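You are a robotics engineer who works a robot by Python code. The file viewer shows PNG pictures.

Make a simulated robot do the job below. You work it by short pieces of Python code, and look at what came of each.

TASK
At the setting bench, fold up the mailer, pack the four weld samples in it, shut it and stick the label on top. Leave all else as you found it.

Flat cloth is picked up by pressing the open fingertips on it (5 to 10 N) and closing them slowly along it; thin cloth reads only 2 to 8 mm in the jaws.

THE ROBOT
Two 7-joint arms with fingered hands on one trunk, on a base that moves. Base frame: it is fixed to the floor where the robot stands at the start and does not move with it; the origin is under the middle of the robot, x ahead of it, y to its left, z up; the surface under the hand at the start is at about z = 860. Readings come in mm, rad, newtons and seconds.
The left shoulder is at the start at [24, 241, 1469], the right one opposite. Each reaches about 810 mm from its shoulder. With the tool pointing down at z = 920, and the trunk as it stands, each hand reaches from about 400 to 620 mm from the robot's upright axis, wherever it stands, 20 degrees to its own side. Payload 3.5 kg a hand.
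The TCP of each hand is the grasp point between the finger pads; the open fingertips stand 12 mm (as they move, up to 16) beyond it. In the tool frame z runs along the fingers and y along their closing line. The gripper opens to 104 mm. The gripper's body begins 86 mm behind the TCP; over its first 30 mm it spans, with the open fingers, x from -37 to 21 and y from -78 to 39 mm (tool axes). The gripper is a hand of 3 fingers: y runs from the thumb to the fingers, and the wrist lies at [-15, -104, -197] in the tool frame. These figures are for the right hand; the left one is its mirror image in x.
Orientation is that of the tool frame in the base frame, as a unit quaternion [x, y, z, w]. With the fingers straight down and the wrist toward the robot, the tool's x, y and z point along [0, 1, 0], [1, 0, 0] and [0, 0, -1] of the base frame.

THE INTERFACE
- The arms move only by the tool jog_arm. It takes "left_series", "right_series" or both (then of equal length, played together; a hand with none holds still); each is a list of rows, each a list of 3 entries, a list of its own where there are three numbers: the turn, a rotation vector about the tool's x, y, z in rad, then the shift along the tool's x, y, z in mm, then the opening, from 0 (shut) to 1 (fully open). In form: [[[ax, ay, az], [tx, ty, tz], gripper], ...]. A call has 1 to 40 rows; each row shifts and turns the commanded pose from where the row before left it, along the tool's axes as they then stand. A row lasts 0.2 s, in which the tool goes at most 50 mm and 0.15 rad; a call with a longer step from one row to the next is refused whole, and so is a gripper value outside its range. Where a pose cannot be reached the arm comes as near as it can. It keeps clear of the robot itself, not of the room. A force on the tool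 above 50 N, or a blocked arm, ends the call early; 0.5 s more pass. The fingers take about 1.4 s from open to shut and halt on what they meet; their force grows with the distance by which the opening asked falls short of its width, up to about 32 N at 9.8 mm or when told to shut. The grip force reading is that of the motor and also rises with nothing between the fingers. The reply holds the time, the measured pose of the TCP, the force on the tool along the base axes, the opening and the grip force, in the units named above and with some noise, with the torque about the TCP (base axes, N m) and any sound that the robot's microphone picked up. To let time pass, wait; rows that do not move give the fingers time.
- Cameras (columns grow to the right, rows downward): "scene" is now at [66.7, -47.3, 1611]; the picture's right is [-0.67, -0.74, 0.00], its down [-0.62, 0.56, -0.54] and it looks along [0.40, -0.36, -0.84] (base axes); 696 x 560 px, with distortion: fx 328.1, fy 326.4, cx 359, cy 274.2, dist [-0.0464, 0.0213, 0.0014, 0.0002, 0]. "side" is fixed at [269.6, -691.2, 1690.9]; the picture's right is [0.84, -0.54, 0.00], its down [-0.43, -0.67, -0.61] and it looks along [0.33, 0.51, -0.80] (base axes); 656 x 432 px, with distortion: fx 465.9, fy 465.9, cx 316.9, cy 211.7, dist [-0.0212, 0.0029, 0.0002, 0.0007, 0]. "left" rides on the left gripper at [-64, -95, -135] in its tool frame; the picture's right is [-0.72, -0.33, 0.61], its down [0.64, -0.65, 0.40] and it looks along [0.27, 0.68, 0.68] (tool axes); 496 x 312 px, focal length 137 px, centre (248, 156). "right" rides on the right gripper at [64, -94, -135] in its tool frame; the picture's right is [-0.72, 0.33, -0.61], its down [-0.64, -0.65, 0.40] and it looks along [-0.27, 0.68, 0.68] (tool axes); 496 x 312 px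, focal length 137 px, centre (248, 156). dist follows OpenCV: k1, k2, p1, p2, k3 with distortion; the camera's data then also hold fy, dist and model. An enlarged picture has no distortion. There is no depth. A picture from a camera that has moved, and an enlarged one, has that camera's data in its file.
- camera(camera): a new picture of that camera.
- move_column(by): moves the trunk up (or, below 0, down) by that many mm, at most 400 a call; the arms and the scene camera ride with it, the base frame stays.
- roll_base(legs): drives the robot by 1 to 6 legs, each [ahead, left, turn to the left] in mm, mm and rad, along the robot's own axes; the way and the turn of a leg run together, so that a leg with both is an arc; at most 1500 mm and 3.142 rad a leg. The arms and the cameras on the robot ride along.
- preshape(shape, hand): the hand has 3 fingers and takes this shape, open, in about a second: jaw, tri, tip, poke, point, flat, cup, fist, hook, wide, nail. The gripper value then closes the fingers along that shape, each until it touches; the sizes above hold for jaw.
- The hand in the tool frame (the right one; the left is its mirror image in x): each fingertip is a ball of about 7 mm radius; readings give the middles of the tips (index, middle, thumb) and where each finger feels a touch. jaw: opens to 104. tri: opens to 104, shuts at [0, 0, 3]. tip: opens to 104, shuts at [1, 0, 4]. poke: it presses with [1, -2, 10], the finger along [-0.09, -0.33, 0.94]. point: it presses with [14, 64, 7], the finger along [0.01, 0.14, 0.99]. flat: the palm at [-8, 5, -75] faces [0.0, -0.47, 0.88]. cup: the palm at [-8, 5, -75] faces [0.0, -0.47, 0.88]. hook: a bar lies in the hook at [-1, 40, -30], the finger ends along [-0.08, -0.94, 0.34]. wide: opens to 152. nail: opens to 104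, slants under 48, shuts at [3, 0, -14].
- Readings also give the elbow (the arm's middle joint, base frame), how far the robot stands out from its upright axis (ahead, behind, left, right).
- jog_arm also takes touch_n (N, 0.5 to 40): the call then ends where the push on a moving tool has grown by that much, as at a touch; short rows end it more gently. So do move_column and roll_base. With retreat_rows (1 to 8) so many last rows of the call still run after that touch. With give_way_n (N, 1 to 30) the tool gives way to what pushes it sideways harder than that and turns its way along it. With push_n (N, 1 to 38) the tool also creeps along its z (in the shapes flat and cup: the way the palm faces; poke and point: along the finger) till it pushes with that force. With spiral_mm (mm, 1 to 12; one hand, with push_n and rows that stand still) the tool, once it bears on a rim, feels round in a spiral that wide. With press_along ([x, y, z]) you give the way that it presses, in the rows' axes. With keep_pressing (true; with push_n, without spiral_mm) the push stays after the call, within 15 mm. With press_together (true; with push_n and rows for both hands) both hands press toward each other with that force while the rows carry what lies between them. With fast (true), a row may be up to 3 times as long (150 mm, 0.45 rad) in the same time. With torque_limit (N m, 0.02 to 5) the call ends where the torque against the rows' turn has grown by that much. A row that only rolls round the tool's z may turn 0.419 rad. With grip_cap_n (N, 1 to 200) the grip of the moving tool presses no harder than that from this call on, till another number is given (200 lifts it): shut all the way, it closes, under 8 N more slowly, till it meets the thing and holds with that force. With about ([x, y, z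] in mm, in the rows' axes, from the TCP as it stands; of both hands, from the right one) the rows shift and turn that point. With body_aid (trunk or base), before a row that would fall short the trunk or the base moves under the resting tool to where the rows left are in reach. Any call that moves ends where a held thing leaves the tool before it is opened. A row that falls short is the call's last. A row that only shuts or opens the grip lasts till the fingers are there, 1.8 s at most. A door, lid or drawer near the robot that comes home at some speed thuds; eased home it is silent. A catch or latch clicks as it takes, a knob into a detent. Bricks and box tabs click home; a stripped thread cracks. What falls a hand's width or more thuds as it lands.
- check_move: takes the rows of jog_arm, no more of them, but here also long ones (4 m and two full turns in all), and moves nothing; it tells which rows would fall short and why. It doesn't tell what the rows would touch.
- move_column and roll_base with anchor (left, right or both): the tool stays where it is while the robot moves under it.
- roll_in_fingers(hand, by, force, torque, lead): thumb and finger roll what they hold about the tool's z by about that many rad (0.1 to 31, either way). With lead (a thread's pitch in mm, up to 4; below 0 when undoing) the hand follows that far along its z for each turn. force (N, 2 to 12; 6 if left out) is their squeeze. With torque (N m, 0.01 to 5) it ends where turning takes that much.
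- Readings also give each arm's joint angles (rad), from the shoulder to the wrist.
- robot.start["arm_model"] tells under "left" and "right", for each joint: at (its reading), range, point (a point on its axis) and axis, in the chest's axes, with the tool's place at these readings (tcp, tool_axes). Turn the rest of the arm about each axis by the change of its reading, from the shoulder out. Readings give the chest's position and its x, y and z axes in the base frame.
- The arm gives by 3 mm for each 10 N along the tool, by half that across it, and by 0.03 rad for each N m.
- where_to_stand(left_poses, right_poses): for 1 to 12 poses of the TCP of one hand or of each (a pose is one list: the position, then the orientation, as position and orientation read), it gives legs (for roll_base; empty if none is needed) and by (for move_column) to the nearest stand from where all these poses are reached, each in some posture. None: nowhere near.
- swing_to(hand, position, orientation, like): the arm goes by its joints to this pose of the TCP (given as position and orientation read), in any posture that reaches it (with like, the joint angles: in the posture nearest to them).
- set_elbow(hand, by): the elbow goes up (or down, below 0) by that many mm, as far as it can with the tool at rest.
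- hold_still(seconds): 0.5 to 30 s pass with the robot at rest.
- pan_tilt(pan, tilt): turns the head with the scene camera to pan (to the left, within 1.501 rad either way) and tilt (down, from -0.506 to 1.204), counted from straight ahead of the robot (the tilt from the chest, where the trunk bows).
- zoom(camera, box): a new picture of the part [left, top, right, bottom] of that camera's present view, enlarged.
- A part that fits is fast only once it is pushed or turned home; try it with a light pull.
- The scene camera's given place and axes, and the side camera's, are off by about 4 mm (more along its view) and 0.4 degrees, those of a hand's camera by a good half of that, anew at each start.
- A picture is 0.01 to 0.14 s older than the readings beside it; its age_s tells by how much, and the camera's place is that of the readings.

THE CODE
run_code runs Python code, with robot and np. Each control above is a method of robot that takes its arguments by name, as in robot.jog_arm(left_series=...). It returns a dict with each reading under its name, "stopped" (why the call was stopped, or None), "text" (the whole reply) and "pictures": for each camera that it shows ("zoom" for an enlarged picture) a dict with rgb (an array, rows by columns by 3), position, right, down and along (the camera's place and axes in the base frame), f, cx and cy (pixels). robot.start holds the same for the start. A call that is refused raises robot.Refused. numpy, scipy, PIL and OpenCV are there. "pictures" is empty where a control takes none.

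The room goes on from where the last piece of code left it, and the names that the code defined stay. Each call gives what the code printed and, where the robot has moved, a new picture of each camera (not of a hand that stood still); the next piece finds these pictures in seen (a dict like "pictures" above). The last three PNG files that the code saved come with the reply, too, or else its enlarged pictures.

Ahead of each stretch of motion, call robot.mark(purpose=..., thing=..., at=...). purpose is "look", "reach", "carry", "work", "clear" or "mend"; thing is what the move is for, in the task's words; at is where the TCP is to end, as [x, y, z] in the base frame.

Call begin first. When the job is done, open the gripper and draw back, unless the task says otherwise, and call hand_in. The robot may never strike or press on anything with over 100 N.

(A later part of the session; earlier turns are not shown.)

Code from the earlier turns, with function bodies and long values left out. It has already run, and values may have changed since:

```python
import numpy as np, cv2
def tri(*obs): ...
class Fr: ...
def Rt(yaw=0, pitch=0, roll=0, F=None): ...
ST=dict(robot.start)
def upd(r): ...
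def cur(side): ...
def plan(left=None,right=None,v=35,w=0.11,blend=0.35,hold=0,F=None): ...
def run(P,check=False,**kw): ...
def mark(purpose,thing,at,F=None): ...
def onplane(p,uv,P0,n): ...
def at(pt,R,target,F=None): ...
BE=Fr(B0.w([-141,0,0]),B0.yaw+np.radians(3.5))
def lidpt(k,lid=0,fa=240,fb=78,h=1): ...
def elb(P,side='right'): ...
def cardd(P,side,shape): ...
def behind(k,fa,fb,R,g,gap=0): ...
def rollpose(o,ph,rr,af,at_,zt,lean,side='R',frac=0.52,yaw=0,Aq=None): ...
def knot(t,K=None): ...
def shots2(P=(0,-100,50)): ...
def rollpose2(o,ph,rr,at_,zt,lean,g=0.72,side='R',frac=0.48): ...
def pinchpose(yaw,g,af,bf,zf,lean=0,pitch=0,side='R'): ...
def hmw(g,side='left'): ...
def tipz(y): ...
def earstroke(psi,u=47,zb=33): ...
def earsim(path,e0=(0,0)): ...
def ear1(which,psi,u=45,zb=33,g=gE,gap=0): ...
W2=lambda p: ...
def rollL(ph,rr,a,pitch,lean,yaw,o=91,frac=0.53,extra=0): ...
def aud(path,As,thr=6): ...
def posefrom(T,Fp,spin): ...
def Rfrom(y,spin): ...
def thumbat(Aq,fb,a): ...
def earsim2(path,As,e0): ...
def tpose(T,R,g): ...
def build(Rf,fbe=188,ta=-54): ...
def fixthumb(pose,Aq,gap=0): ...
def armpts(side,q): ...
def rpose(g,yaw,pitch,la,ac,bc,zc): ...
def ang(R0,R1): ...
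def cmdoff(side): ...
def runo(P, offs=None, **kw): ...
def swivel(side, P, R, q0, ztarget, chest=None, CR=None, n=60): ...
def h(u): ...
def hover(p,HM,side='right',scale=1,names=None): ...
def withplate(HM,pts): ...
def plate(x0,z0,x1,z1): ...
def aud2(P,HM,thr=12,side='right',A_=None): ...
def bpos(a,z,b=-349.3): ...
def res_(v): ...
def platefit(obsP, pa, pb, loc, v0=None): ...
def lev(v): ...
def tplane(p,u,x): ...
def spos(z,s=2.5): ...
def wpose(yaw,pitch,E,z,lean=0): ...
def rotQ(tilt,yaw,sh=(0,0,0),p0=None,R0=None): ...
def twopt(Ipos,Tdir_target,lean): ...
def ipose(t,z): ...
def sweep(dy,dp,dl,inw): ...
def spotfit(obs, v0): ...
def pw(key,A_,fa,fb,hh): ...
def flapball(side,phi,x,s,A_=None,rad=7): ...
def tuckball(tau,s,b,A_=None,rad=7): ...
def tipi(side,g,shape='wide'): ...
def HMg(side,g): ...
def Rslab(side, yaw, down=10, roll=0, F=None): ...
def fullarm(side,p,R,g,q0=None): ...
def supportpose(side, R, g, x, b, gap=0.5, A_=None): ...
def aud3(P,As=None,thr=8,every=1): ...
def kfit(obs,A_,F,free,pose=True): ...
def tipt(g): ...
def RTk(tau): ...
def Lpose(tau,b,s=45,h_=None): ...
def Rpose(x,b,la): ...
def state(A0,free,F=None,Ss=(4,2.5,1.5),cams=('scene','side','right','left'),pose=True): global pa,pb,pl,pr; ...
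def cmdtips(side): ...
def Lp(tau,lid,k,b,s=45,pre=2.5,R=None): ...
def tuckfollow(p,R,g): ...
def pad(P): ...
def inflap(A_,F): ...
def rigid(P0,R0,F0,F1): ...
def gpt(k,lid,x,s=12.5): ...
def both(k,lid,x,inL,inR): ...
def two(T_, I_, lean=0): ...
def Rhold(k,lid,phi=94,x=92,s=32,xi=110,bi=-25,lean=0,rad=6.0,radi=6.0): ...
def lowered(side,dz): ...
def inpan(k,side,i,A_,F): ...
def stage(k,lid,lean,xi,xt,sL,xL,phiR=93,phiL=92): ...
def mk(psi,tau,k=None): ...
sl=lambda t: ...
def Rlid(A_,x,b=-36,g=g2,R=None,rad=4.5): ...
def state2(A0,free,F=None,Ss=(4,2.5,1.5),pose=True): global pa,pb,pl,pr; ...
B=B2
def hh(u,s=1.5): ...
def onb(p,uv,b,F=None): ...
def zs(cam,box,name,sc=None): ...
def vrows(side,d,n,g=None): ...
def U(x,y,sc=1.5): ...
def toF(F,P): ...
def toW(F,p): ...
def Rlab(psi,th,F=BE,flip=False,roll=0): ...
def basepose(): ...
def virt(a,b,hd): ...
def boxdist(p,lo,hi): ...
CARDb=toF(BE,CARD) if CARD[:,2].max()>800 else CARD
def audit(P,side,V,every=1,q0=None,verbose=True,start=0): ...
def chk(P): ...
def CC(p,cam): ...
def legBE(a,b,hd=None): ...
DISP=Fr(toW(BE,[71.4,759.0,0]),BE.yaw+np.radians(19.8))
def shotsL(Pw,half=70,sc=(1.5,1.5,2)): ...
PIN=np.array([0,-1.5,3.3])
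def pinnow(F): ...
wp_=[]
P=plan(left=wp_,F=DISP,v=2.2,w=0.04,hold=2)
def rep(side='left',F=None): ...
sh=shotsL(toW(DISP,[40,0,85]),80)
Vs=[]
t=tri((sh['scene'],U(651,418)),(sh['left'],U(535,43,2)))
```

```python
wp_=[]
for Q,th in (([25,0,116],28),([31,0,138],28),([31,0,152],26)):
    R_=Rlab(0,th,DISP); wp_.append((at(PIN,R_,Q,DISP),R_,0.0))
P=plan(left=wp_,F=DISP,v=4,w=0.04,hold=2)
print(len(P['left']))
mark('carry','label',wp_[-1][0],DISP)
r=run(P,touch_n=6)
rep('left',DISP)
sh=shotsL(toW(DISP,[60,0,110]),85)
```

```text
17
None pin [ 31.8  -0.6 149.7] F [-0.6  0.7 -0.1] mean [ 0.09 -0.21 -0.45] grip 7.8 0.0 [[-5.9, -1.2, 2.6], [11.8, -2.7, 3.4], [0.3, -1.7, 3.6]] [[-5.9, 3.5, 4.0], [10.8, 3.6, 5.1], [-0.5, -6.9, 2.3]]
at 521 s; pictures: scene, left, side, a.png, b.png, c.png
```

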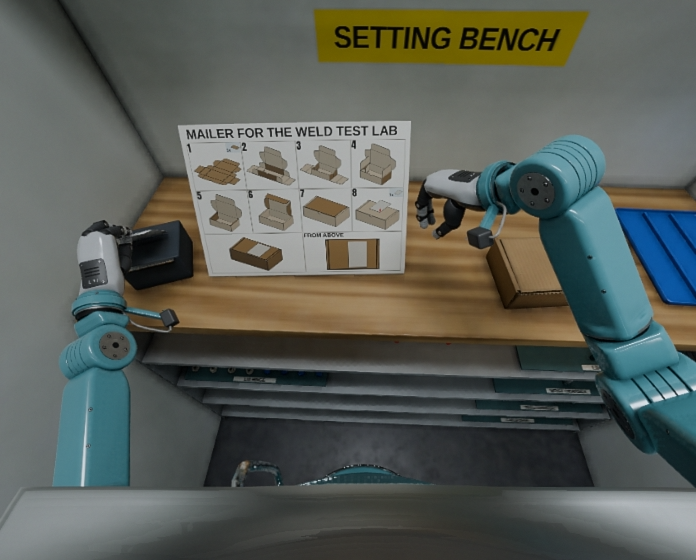

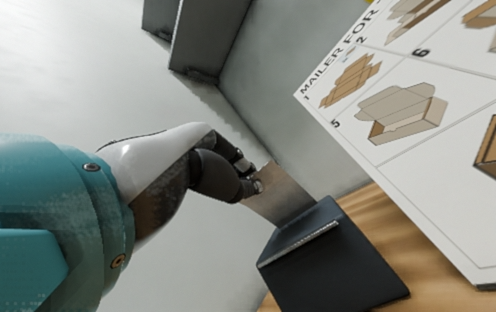

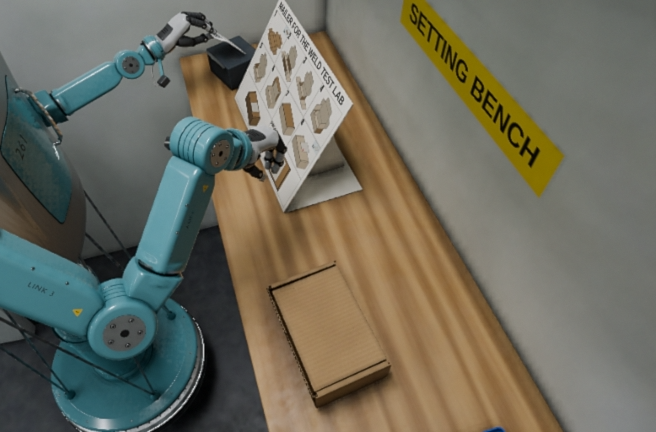

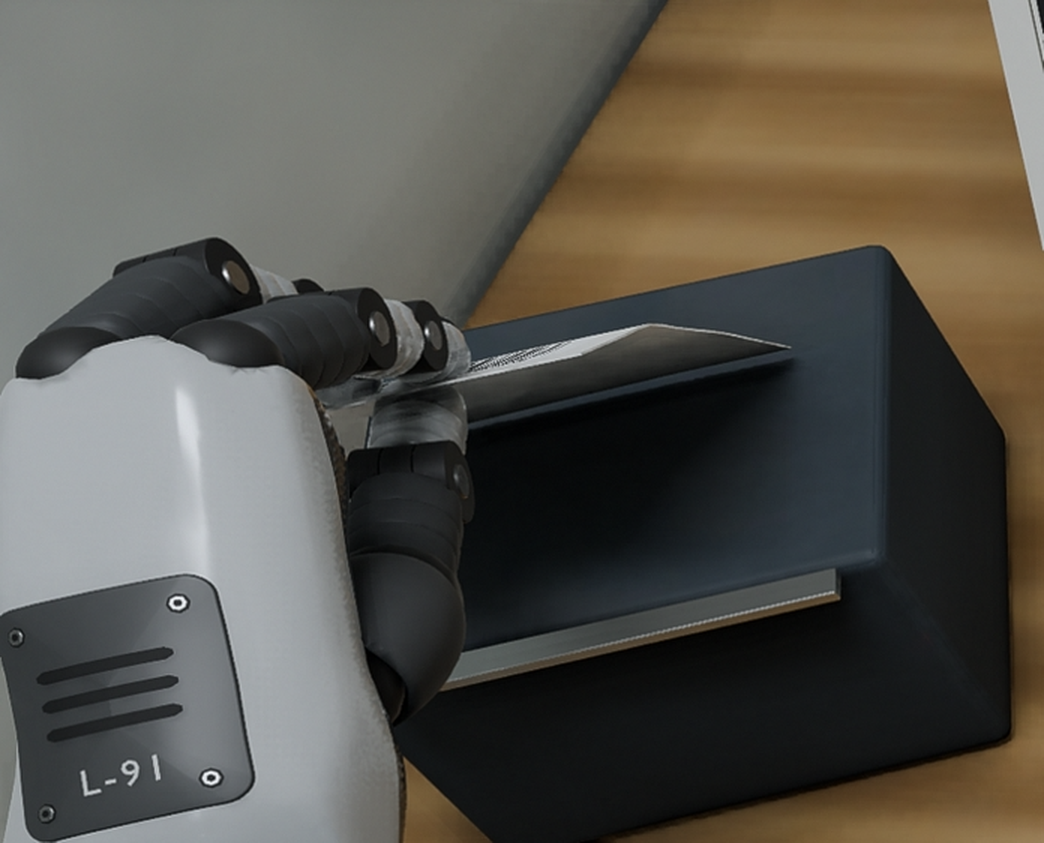

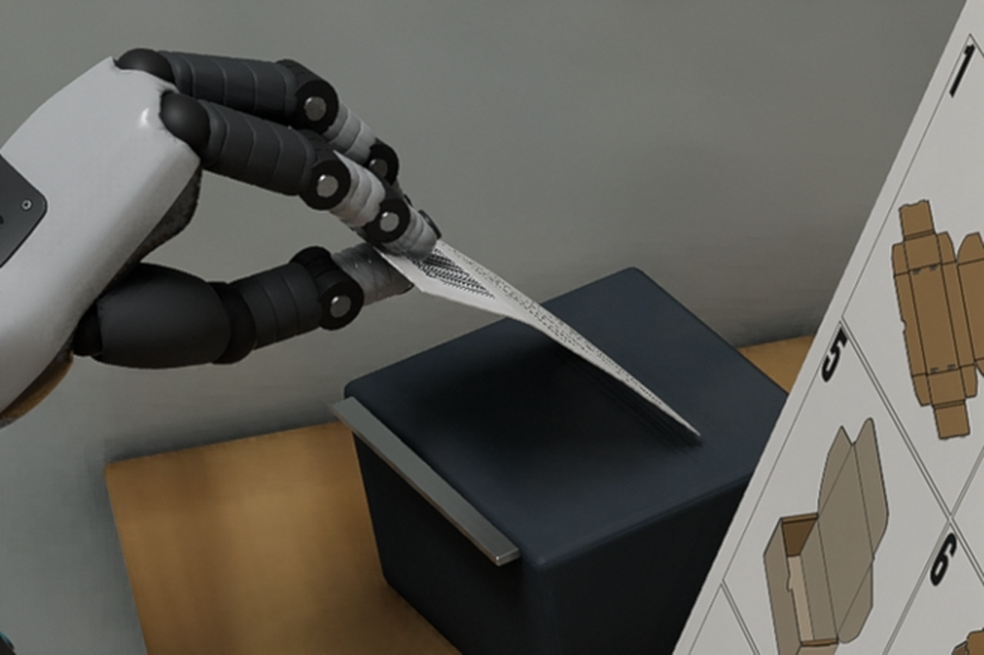

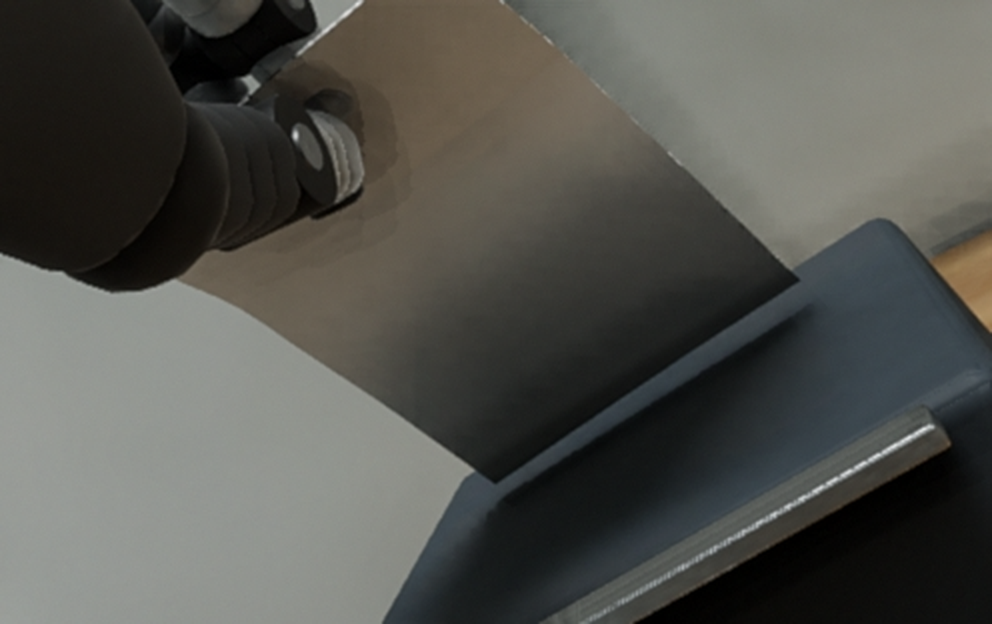

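```python
Vs=[]
for q1,q2 in (((583,354),(420,290)),((650,324),(530,322)),((728,333),(632,386)),((791,347),(700,435))):
    t=tri((sh['scene'],U(*q1)),(sh['side'],U(*q2))); Vs.append(toF(DISP,t[0])); print(Vs[-1].round(1),t[1])
t=tri((sh['scene'],U(791,347)),(sh['left'],U(798,280,2)),(sh['side'],U(700,435))); print(toF(DISP,t[0]).round(1),t[1])
for i in range(3):
    d=Vs[i+1]-Vs[i]; print(round(float(np.linalg.norm(d)),1),round(float(np.degrees(np.arctan2(-d[2],d[0]))),1))
print('far-left corner',toF(DISP,onb(sh['left'],U(496,483,2),38,DISP)) if False else toF(DISP,onplane(sh['left'],U(496,483,2),toW(DISP,[0,38,0]),DISP.R[:,1])).round(1))
for q in[(798,280),(680,162),(560,55)]: print(toF(DISP,onplane(sh['left'],U(*q,2),toW(DISP,[0,-38,0]),DISP.R[:,1])).round(1))
for q in[(410,420),(330,365),(240,310),(180,283)]: print(toF(DISP,onplane(sh['left'],U(*q,2),toW(DISP,[0,38,0]),DISP.R[:,1])).round(1))
print(np.degrees(np.arcsin(-cur('left')[1][2,2])))
```

```text
[ 20.8 -39.7 158.8] [0.6 0.6]
[ 53.3 -39.2 135.6] [0.6 0.6]
[ 83.7 -38.4 102.3] [1.1 1.1]
[103.2 -40.2  77.8] [0.8 0.8]
[102.4 -40.4  79.4] [0.1 1.9 1.8]
39.9 35.6
45.1 47.6
31.4 51.5
far-left corner [107.1  38.   78.1]
[114.7 -38.   78.5]
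[ 86.7 -38.  111.4]
[ 52.1 -38.  138.1]
[ 88.5  38.  100.1]
[ 71.7  38.  118.4]
[ 53.1  38.  136.2]
[ 40.1  38.  145.5]
26.092651652561987
at 521 s; pictures: none, as the robot has not moved
```

```python
def labshape(th,c=9.5,a1off=9.6):
    a1=th+a1off; a2=a1+12; a3=a2+3
    for _ in range(20):
        a2=a1+c*(1.5*np.cos(np.radians(a2))+0.5*np.cos(np.radians(a3))); a3=a2+c*0.5*np.cos(np.radians(a3))
    pts=[np.array([-13*np.cos(np.radians(a1)),13*np.sin(np.radians(a1))])]
    for a_ in(a1,a2,a3): pts.append(pts[-1]+37.9*np.array([np.cos(np.radians(a_)),-np.sin(np.radians(a_))]))
    return np.array(pts),(a1,a2,a3)
s_,an=labshape(26.1); print(s_+pinnow(DISP)[[0,2]],an)
for th in(0,5,10,15,20): s_,an=labshape(th); print(th,s_[-1].round(1),np.round(an,1))
R1_=Rlab(19.8,20,BE); R2_=Rlab(8,14,BE)
wp_=[(at(PIN,R1_,toF(BE,toW(DISP,[10,-12,172])),BE),R1_,0.0),(at(PIN,R2_,[45,660,172],BE),Rlab(15,15,BE),0.0),(at(PIN,R2_,[45,440,170],BE),R2_,0.0)]
P=plan(left=wp_,F=BE,v=24,w=0.08)
print(len(P['left']),chk(P)); audit(P,'left',BE,4,q0=np.array(ST['left_joint angles']))
for (p,R,g) in P['left'][::2]:
    th=np.degrees(np.arcsin(-R[2,2])); s_,_=labshape(th); hz=R[:,2].copy(); hz[2]=0; hz/=np.linalg.norm(hz)
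    far=p+R@PIN+hz*s_[-1][0]+[0,0,s_[-1][1]]
    e=np.array([toF(BE,far+R[:,0]*k) for k in(-38,0,38)])
    print(e[1].round(0),'card',np.min(np.linalg.norm(e[:,None]-CARDb[None],axis=2)).round(0),end=' | ')
```

```text
[[ 21.2363 157.2875]
 [ 52.0143 135.1713]
 [ 77.2854 106.9263]
 [101.0545  77.4061]] (35.7, np.float64(48.180650561488356), np.float64(51.15962644415944))
0 [ 91.1 -40.3] [ 9.6 26.4 30.5]
5 [ 87.8 -47.2] [14.6 30.8 34.7]
10 [ 84.1 -53.8] [19.6 35.  38.7]
15 [ 79.9 -60. ] [24.6 39.1 42.6]
20 [ 75.3 -65.8] [29.6 43.2 46.5]
16 16 rows; every row is in reach
0 [ 94. 763. 160.] q [-0.12  0.12  0.32  1.86  0.65  0.08 -0.48] err 0.0 elbow [-386.  612.  131.] wrist [-121.  701.  145.]
4 [ 54. 685. 174.] q [-0.29  0.09  0.15  1.99  0.59  0.32 -0.48] err 0.0 elbow [-437.  596.  139.] wrist [-160.  638.  130.]
8 [ 42. 591. 174.] q [-0.35 -0.02 -0.04  2.02  0.49  0.42 -0.57] err 0.0 elbow [-452.  557.  142.] wrist [-173.  557.  123.]
12 [ 42. 495. 173.] q [-0.35 -0.14 -0.24  1.96  0.39  0.48 -0.67] err 0.0 elbow [-450.  513.  146.] wrist [-174.  473.  120.]
15 [ 42. 440. 172.] q [-0.34 -0.22 -0.34  1.89  0.33  0.54 -0.72] err 0.0 elbow [-445.  490.  150.] wrist [-175.  424.  119.]
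{'bench': (113.0, 'cam', 0), 'box': (317.0, 'cam', 15), 'disp': (64.0, 'thumb', 0), 'wallL': (145.0, 'middletip', 0), 'wallR': (851.0, 'cam', 15), 'card': (139.0, 'indextip', 0)}
[163. 787.  87.] card 80.0 | [148. 754. 108.] card 60.0 | [132. 708. 110.] card 58.0 | [123. 659. 112.] card 68.0 | [123. 609. 112.] card 69.0 | [124. 559. 112.] card 69.0 | [124. 509. 111.] card 69.0 | [125. 463. 111.] card 70.0 |
at 521 s; pictures: scene, side
```

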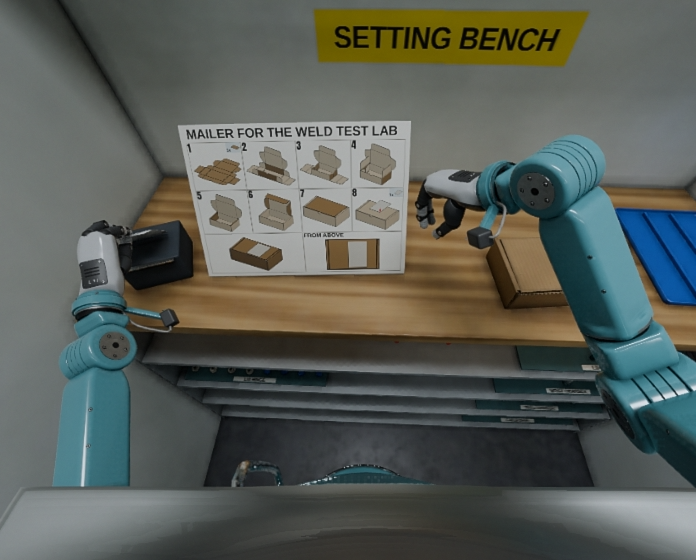

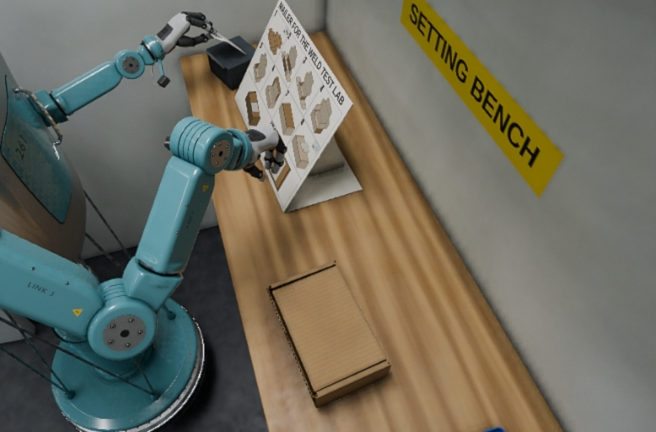

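```python
mark('carry','label',[-28,-20,110],B)
r=run(P)
rep('left',BE); print(ST['left_joint angles'],toF(BE,ST['left_elbow']),ST['stands out'])
sh=shotsL(cur('left')[0]+cur('left')[1]@np.array([0,-15,40]),85)
```

```text
None pin [ 43.6 440.2 170.6] F [-0.3 -0.3  1. ] mean [ 0.16 -0.16 -0.45] grip 6.9 0.0 [[-6.5, -0.9, 3.7], [12.4, -2.3, 4.0], [0.2, -2.4, 3.6]] [[-5.9, 3.5, 4.0], [10.8, 3.6, 5.1], [-0.5, -6.9, 2.3]]
[-0.26, -0.024, -0.494, 1.899, 0.771, 0.649, -1.07] [-429.2653  541.8339  133.7   ] [550.0, 240.0, 300.0, 396.0]
at 525 s; pictures: scene, left, side, a.png, b.png, c.png
```

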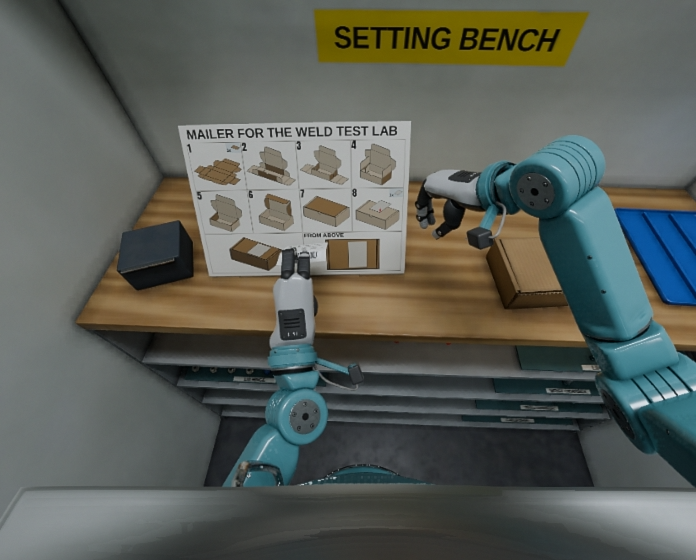

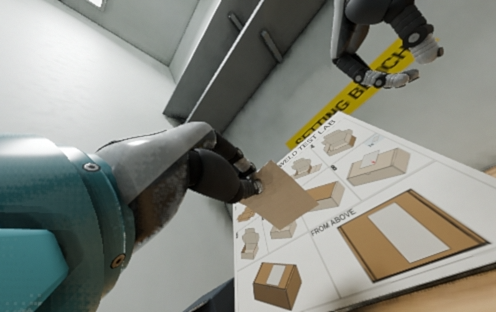

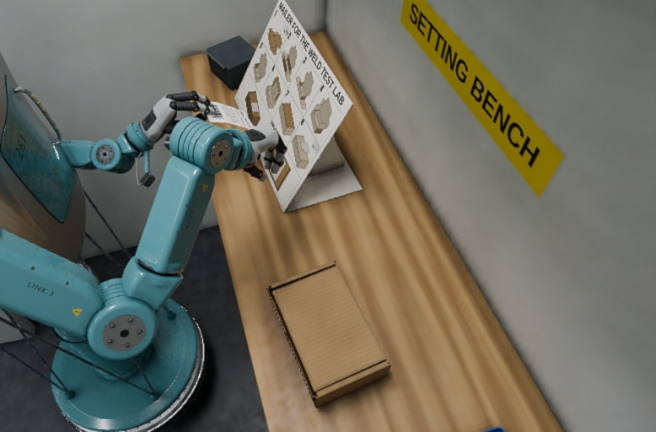

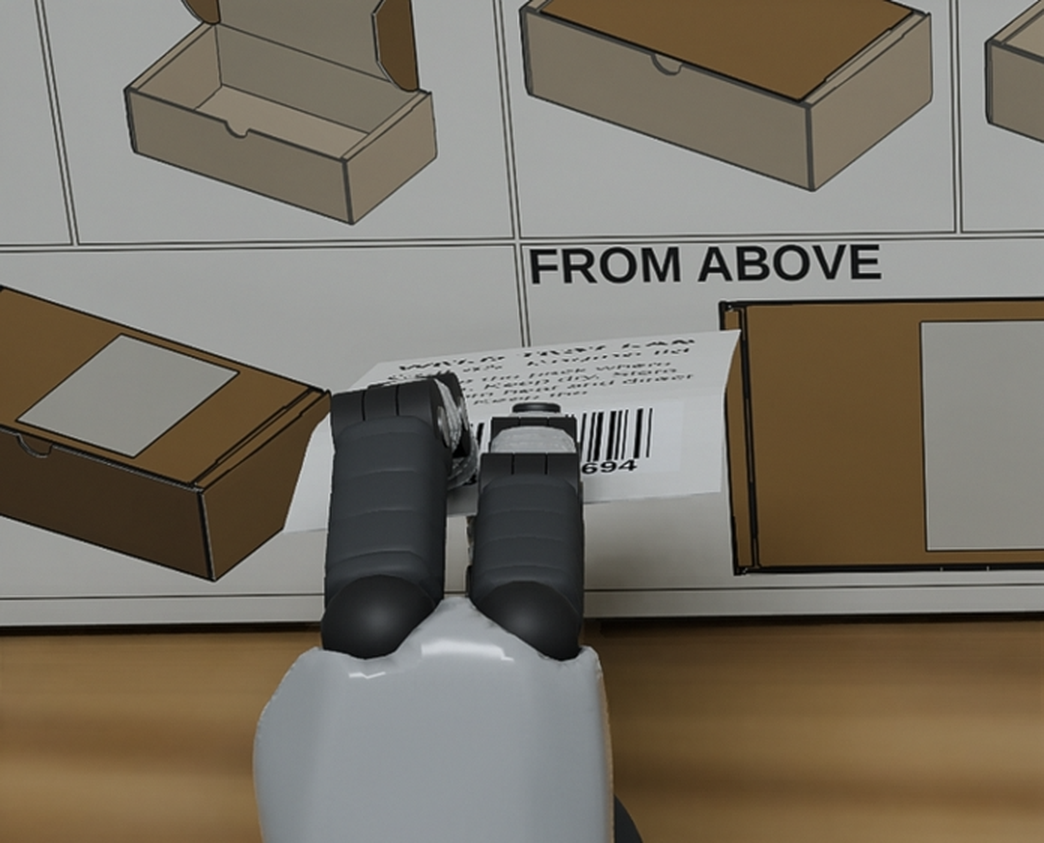

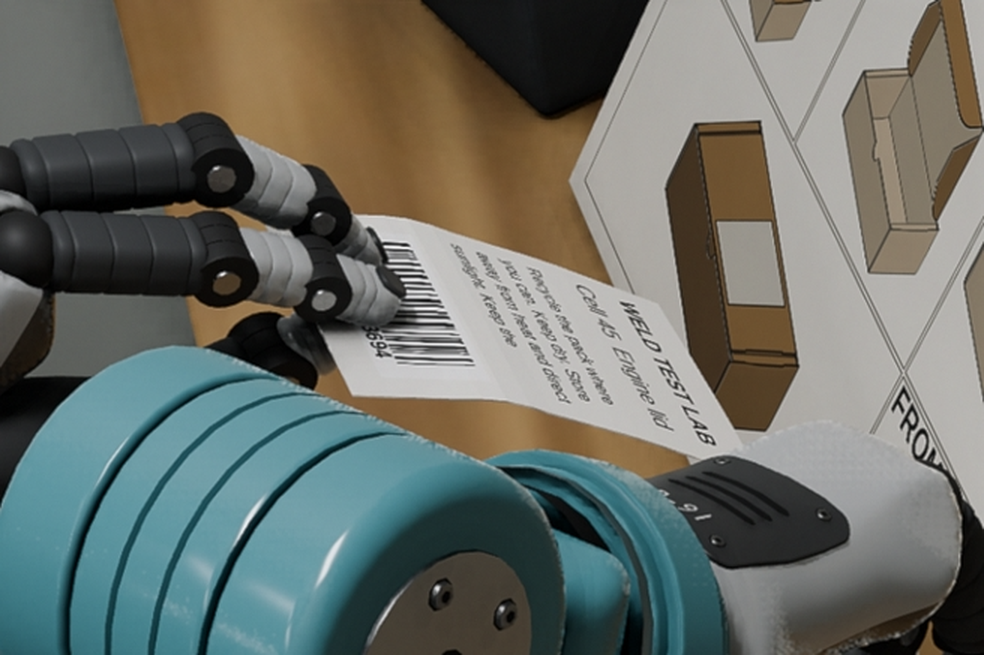

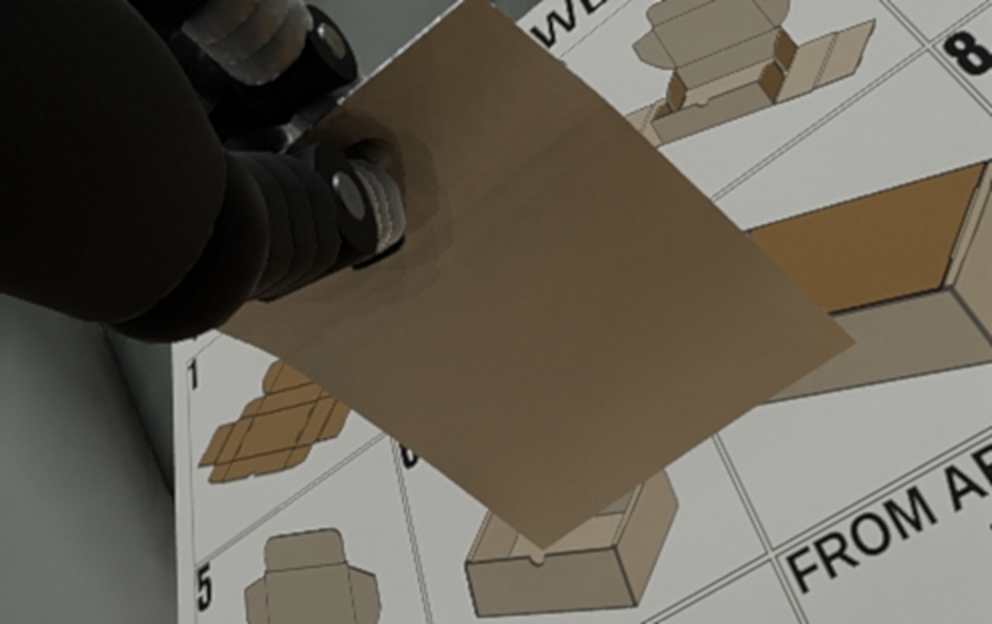

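```python
def FB_in(V):  # box frame as seen in virtual frame V
    o=toF(BE,B.o); return Fr(toW(V,o),V.yaw+(B.yaw-BE.yaw))
for st in [(-395,-25,2.2),(-395,-50,2.2),(-380,-50,2.2)]:
    V2=virt(*st); Bv=FB_in(V2)
    wl=[]
    for Q,th,g in (([-22,-19,135],15,0),([-31,-19,100],26,0),([-90,-19,105],26,0.1),([-130,20,130],26,0.1)):
        R_=Rlab(0,th,Bv); wl.append((at(PIN,R_,Q,Bv),R_,g))
    Rr=Rt(40,8,0,Bv)
    wr=[([45,-70,150],Rr,0.07),([45,-20,110],Rr,0.07),([45,-20,75],Rr,0.07),([45,10,75],Rr,0.07),([-45,-20,75],Rr,0.07)]
    P=plan(left=wl,right=wr,F=Bv,v=30,w=0.11)
    print(st,chk(P)); audit(P,'left',V2,100,q0=np.array(ST['left_joint angles'])); audit(P,'right',V2,100,q0=np.array(ST['right_joint angles']))
```

```text
(-395, -25, 2.2) 13 rows; every row is in reach
0 [ 45.  80. 170.] q [-0.24 -0.05 -0.51  1.86  0.76  0.66 -1.07] err 0.0 elbow [-423.  188.  135.] wrist [-172.   65.  118.]
12 [  5. -37. 133.] q [-0.33 -0.27 -0.7   1.7   0.79  0.71 -1.31] err 0.0 elbow [-444.  117.  157.] wrist [-219.  -46.  125.]
{'bench': (68.0, 'cam', 6), 'box': (16.0, 'thumb', 8), 'disp': (625.0, 'middletip', 0), 'wallL': (659.0, 'arm', 0), 'wallR': (346.0, 'cam', 9), 'card': (234.0, 'middletip', 0)}
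0 [ 121. -116.  175.] q [ 0.63  0.33 -0.42  1.94  0.6  -1.47  0.05] err 0.0 elbow [-162. -343.  197.] wrist [  24. -206.  356.]
12 [ 96. -68.  75.] q [ 0.47  0.28 -0.54  1.8   0.58 -1.2  -0.13] err 0.0 elbow [-200. -327.  168.] wrist [  16. -173.  256.]
{'bench': (63.0, 'thumbtip', 7), 'box': (-2.0, 'thumbtip', 7), 'disp': (714.0, 'index', 8), 'wallL': (927.0, 'index', 8), 'wallR': (112.0, 'fore', 0), 'card': (261.0, 'index', 8)}
(-395, -50, 2.2) 12 rows; every row is in reach
0 [ 46.  55. 170.] q [-0.23 -0.05 -0.51  1.86  0.76  0.66 -1.07] err 0.0 elbow [-422.  163.  135.] wrist [-171.   40.  117.]
11 [  5. -37. 133.] q [-0.38 -0.26 -0.63  1.78  0.75  0.64 -1.25] err 0.0 elbow [-457.   97.  160.] wrist [-219.  -46.  125.]
{'bench': (68.0, 'cam', 5), 'box': (15.0, 'thumb', 7), 'disp': (649.0, 'middletip', 0), 'wallL': (684.0, 'arm', 0), 'wallR': (346.0, 'cam', 8), 'card': (251.0, 'middletip', 0)}
0 [ 122. -138.  175.] q [ 0.63  0.32 -0.43  1.93  0.59 -1.47  0.05] err 0.0 elbow [-161. -365.  197.] wrist [  25. -228.  355.]
11 [ 96. -68.  75.] q [ 0.49  0.23 -0.58  1.77  0.52 -1.2  -0.09] err 0.0 elbow [-194. -335.  168.] wrist [  16. -173.  256.]
{'bench': (63.0, 'thumbtip', 7), 'box': (-2.0, 'thumbtip', 7), 'disp': (715.0, 'index', 7), 'wallL': (926.0, 'index', 7), 'wallR': (90.0, 'fore', 0), 'card': (260.0, 'index', 7)}
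(-380, -50, 2.2) 12 rows; every row is in reach
0 [ 60.  55. 170.] q [-0.24 -0.05 -0.51  1.86  0.76  0.66 -1.07] err 0.0 elbow [-408.  163.  135.] wrist [-157.   40.  117.]
11 [  5. -37. 133.] q [-0.41 -0.24 -0.65  1.8   0.73  0.66 -1.25] err 0.0 elbow [-454.  102.  162.] wrist [-219.  -46.  125.]
{'bench': (68.0, 'cam', 5), 'box': (16.0, 'thumb', 7), 'disp': (648.0, 'middletip', 0), 'wallL': (684.0, 'arm', 0), 'wallR': (346.0, 'cam', 8), 'card': (243.0, 'middletip', 0)}
0 [ 136. -137.  175.] q [ 0.63  0.32 -0.43  1.94  0.6  -1.47  0.05] err 0.0 elbow [-146. -365.  197.] wrist [  39. -228.  355.]
11 [ 96. -68.  75.] q [ 0.46  0.24 -0.59  1.83  0.5  -1.22 -0.07] err 0.0 elbow [-189. -340.  163.] wrist [  16. -173.  256.]
{'bench': (63.0, 'thumbtip', 7), 'box': (-2.0, 'thumbtip', 7), 'disp': (713.0, 'index', 7), 'wallL': (925.0, 'index', 7), 'wallR': (90.0, 'fore', 0), 'card': (259.0, 'index', 7)}
at 525 s; pictures: scene, side
```

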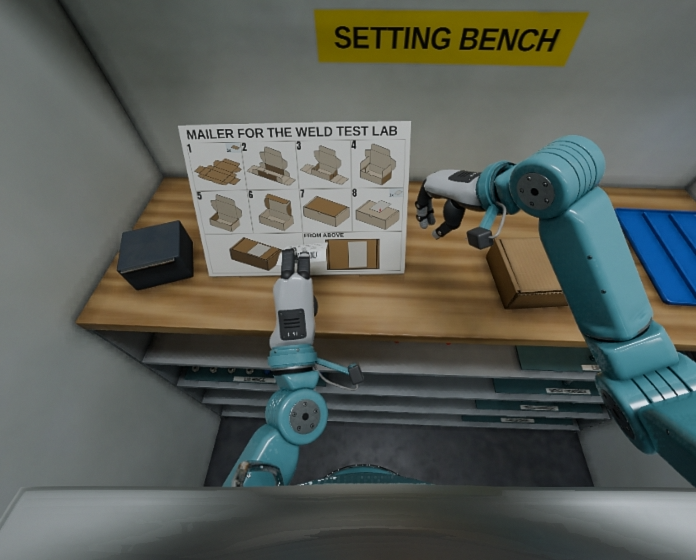

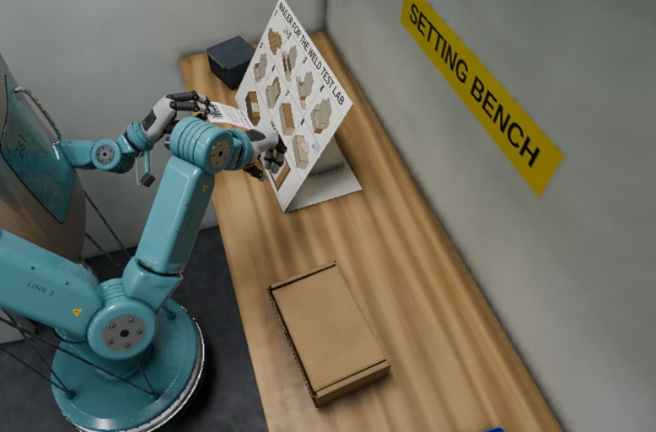

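```python
mark('carry','label',[-28,-20,110],B)
r=robot.roll_base(legs=[legBE(-392,-40)]); upd(r)
print(r['stopped'],ST['stands out'],basepose())
for s in('left','right'): print(s,toF(B,ST[s+'_position']).round(1),'elbow',toF(BE,ST[s+'_elbow']).round(0))
rep('left',B)
sh=shotsL(cur('left')[0]+cur('left')[1]@np.array([0,-15,40]),100)
```

```text
None [550.0, 240.0, 304.0, 397.0] (array([-392.7184,  -38.4812]), np.float64(2.2376327276088084))
left [-82.5 126.1 172.7] elbow [-420.  194.  133.]
right [-35.7 -88.1 181.5] elbow [-162. -361.  194.]
None pin [-79.7 126.2 170.4] F [-0.3 -0.6 -0.3] mean [ 0.14 -0.18 -0.45] grip 7.2 0.0 [[-6.7, -1.6, 3.7], [10.7, -1.1, 3.7], [0.2, -1.8, 3.1]] [[-5.9, 3.5, 4.0], [11.5, 4.3, 4.7], [-0.5, -6.9, 2.3]]
at 528 s; pictures: scene, right, left, side, a.png, b.png, c.png
```

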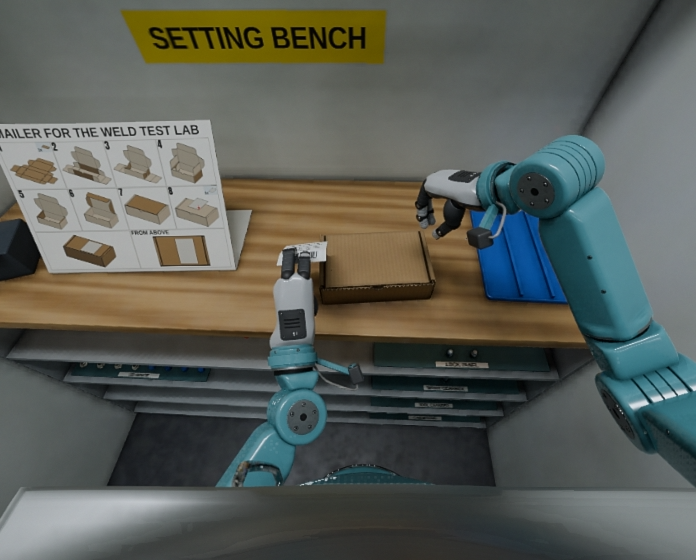

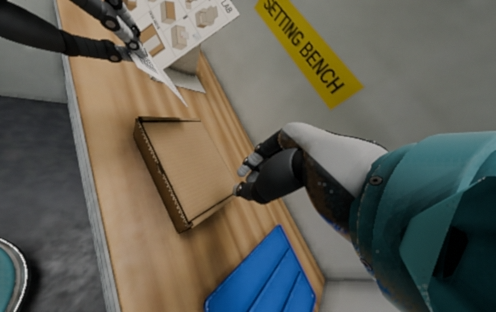

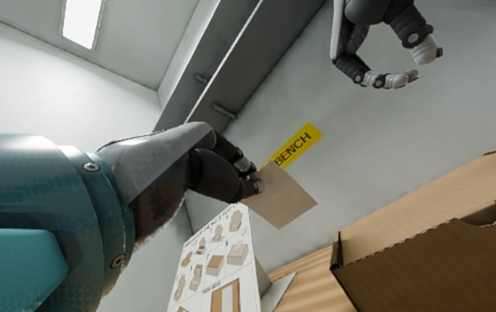

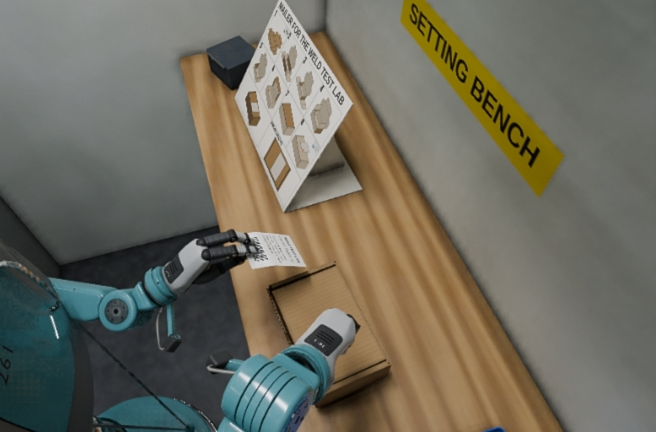

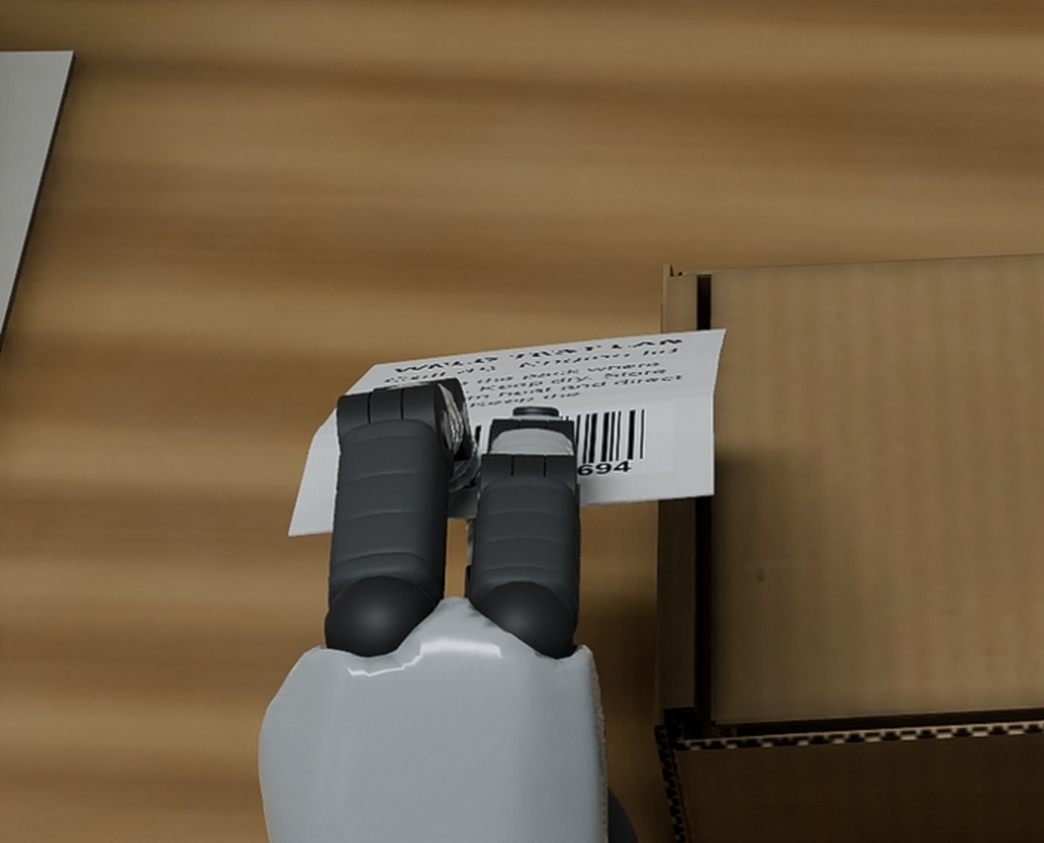

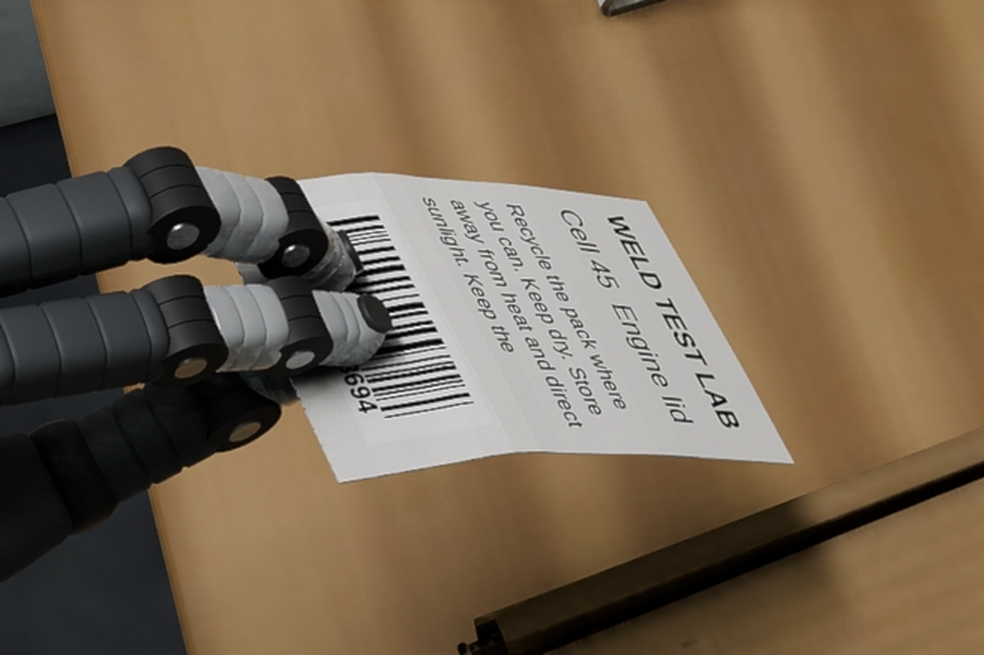

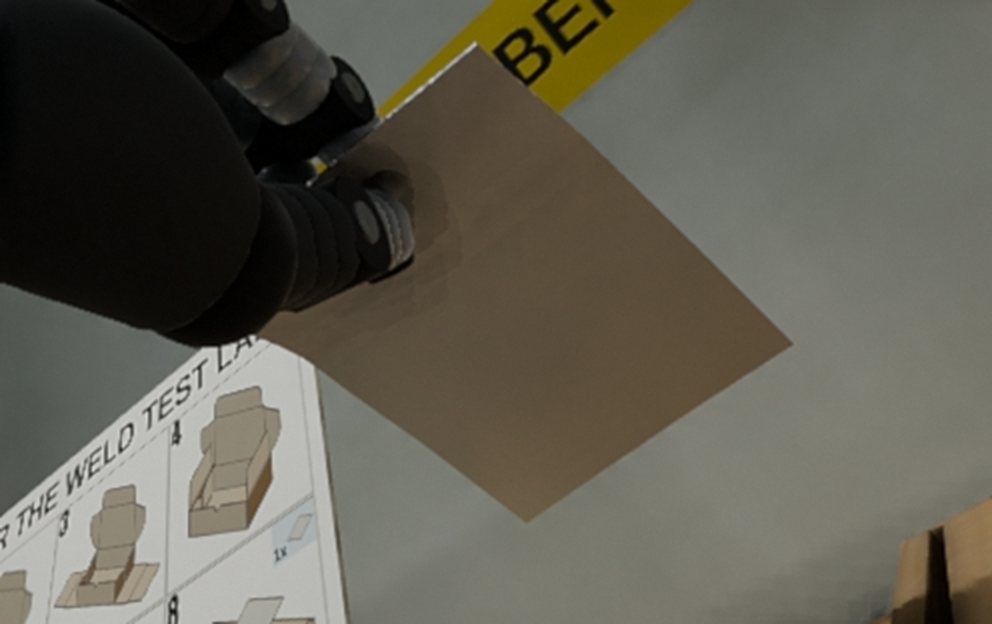

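```python
pn=pinnow(B); Rn=B.R.T@cur('left')[1]
print('pin',pn,'yaw',np.degrees(np.arctan2(Rn[1,2],Rn[0,2])),'th',np.degrees(np.arcsin(-Rn[2,2])),'roll',np.degrees(np.arcsin(Rn[2,0])))
LV={}
for nm,q1,q2,q3 in (('nearR',(712,495),(338,482),(475,43)),('j1R',(714,392),(517,451),None),('farR',(725,329),(794,463),(793,344)),('farL',(372,364),(643,201),(527,522)),('j1L',(314,435),(376,172),None)):
    ob=[(sh['scene'],U(*q1)),(sh['side'],U(*q2))]
    t=tri(*ob); LV[nm]=toF(B,t[0]); print(nm,(LV[nm]-pn).round(1),t[1],end='  ')
    if q3: t=tri(*ob,(sh['left'],U(*q3,2))); print((toF(B,t[0])-pn).round(1),t[1])
    else: print()
d=LV['farL']-LV['farR']; print('far edge yaw',np.degrees(np.arctan2(-d[0],d[1])),'roll',np.degrees(np.arctan2(d[2],d[1])),np.linalg.norm(d))
print(labshape(14))
```

```text
pin [-79.6552 126.1524 170.4446] yaw 1.794957015898301 th 14.032837077716545 roll -0.2859264769804191
nearR [-11.2 -38.4   6.8] [0.3 0.3]  [-11.5 -38.4   7.4] [0.5 0.5 0.5]
j1R [ 24.5 -37.9  -6.8] [0.2 0.2]  
farR [ 83.5 -36.3 -54.9] [0.1 0.1]  [ 83.3 -36.1 -54.5] [0.4 0.4 0.7]
farL [ 80.   39.6 -56.3] [0.3 0.3]  [ 79.9  39.7 -56.2] [0.2 0.4 0.3]
j1L [ 22.2  38.4 -10.1] [0.1 0.1]  
far edge yaw 2.6094576221838612 roll -1.0570521631626075 75.96775631805905
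(array([[-11.9127,   5.2045],
       [ 22.8174,  -9.9687],
       [ 52.553 , -33.4677],
       [ 80.7818, -58.757 ]]), (23.6, np.float64(38.31817193610051), np.float64(41.856082265468835)))
at 528 s; pictures: none, as the robot has not moved
```

```python
from scipy.optimize import fsolve
CL=8.7; A1O=8.5
def lab2(th,N):
    a1=th+A1O
    def eq(x):
        c2,c3=np.cos(np.radians(x))
        return [x[0]-a1-CL*(1.5*c2+0.5*c3-N*(c2+c3)), x[1]-x[0]-CL*(0.5-N)*c3]
    a2,a3=fsolve(eq,[a1+5,a1+5])
    pts=[np.array([-12.7*np.cos(np.radians(a1)),12.7*np.sin(np.radians(a1))])]
    for a_ in(a1,a2,a3): pts.append(pts[-1]+37.9*np.array([np.cos(np.radians(a_)),-np.sin(np.radians(a_))]))
    return np.array(pts),(a1,a2,a3)
LAY=[]
for th,N in((14,0),(18,0.55),(22,1.1),(26,1.6),(30,2.1)):
    s_,an=lab2(th,N); Q=np.array([59.5-s_[-1][0],64.5-s_[-1][1]]); LAY.append((th,Q)); print(th,N,Q.round(1),np.round(an,1))
def RLy(th): return Rlab(-0.8,th,B,roll=ROLL)
ROLL=1.0
print((B.R.T@RLy(14))[2,0])
def hands_dist(P):
    best=(1e9,)
    for i,((p,R,g),(p2,R2,g2)) in enumerate(zip(P['left'],P['right'])):
        h1=HMg('left',max(g,0.0)); h2=HMg('right',g2)
        w1=p+h1[0]@R.T; w2=p2+h2[0]@R2.T
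        D=np.linalg.norm(w1[:,None]-w2[None],axis=2)-h1[1][:,None]-h2[1][None]
        j=np.unravel_index(D.argmin(),D.shape)
        if D[j]<best[0]: best=(round(float(D[j]),1),i,str(h1[2][j[0]]),str(h2[2][j[1]]))
    return best
for yw in(40,50,60):
    Rr=Rt(yw,3,0,B)
    wl=[(at(PIN,RLy(14),[-22,-20,132],B),RLy(14),0.0),(at(PIN,RLy(30),[-33,-20,96],B),RLy(30),0.0),(at(PIN,RLy(30),[-33,-20,96.5],B),RLy(30),0.0)]
    wr=[([52,-70,150],Rr,0.07),([42,-20,110],Rr,0.07),([40,-20,75],Rr,0.07)]
    P=plan(left=wl,right=wr,F=B,v=20,w=0.11)
    print(yw,chk(P),hands_dist(P)); audit(P,'right',BE,100,q0=np.array(ST['right_joint angles']))
audit(P,'left',BE,100,q0=np.array(ST['left_joint angles']))
```

```text
14 0 [-23.5 120.8] [22.5 36.4 39.7]
18 0.55 [-26.7 116.9] [26.5 33.1 32.7]
22 1.1 [-30.1 111. ] [30.5 28.8 24. ]
26 1.6 [-32.3 104.4] [34.5 24.5 15.2]
30 2.1 [-33.6  96.9] [38.5 19.7  5.9]
0.016933995379327882
40 12 rows; every row is in reach (17.9, 11, 'index', 'cam')
0 [ 119. -132.  179.] q [ 0.63  0.33 -0.43  1.96  0.59 -1.49  0.07] err 0.0 elbow [-159. -359.  197.] wrist [  22. -221.  360.]
11 [180. -59.  75.] q [ 0.77  0.12 -0.58  1.32  0.62 -1.17 -0.23] err 0.0 elbow [-125. -292.  214.] wrist [ 112. -152.  266.]
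{'bench': (64.0, 'middletip', 11), 'box': (-1.0, 'middletip', 11), 'disp': (738.0, 'index', 10), 'wallL': (950.0, 'index', 11), 'wallR': (96.0, 'fore', 0), 'card': (283.0, 'index', 10)}
50 12 rows; every row is in reach (26.5, 11, 'index', 'cam')
0 [ 119. -132.  179.] q [ 0.63  0.33 -0.43  1.96  0.6  -1.49  0.06] err 0.0 elbow [-159. -360.  198.] wrist [  24. -222.  360.]
11 [180. -59.  75.] q [ 0.82  0.13 -0.58  1.23  0.78 -1.18 -0.46] err 0.0 elbow [-115. -294.  224.] wrist [ 129. -163.  266.]
{'bench': (64.0, 'middletip', 11), 'box': (-1.0, 'middletip', 11), 'disp': (735.0, 'index', 11), 'wallL': (948.0, 'index', 11), 'wallR': (95.0, 'fore', 0), 'card': (281.0, 'index', 10)}
60 12 rows; every row is in reach (36.5, 9, 'indextip', 'thumb')
0 [ 119. -132.  179.] q [ 0.63  0.33 -0.43  1.95  0.62 -1.48  0.04] err 0.0 elbow [-158. -361.  198.] wrist [  25. -224.  360.]
11 [180. -59.  75.] q [ 0.87  0.12 -0.58  1.11  0.92 -1.21 -0.69] err 0.0 elbow [-103. -291.  237.] wrist [ 148. -170.  266.]
{'bench': (64.0, 'middletip', 11), 'box': (-1.0, 'middletip', 11), 'disp': (733.0, 'index', 11), 'wallL': (945.0, 'middle', 11), 'wallR': (94.0, 'fore', 0), 'card': (278.0, 'middle', 11)}
0 [ 47.  66. 171.] q [-0.2   0.02 -0.56  1.86  0.88  0.72 -1.15] err 0.0 elbow [-412.  191.  132.] wrist [-169.   51.  117.]
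11 [106. -67.  99.] q [-0.02 -0.36 -0.55  1.39  0.93  0.65 -1.32] err 0.0 elbow [-350.   80.  152.] wrist [-118.  -70.  108.]
{'bench': (64.0, 'cam', 8), 'box': (12.0, 'thumb', 11), 'disp': (638.0, 'middletip', 0), 'wallL': (672.0, 'fore', 0), 'wallR': (352.0, 'cam', 11), 'card': (242.0, 'middletip', 0)}
at 528 s; pictures: scene, side
```

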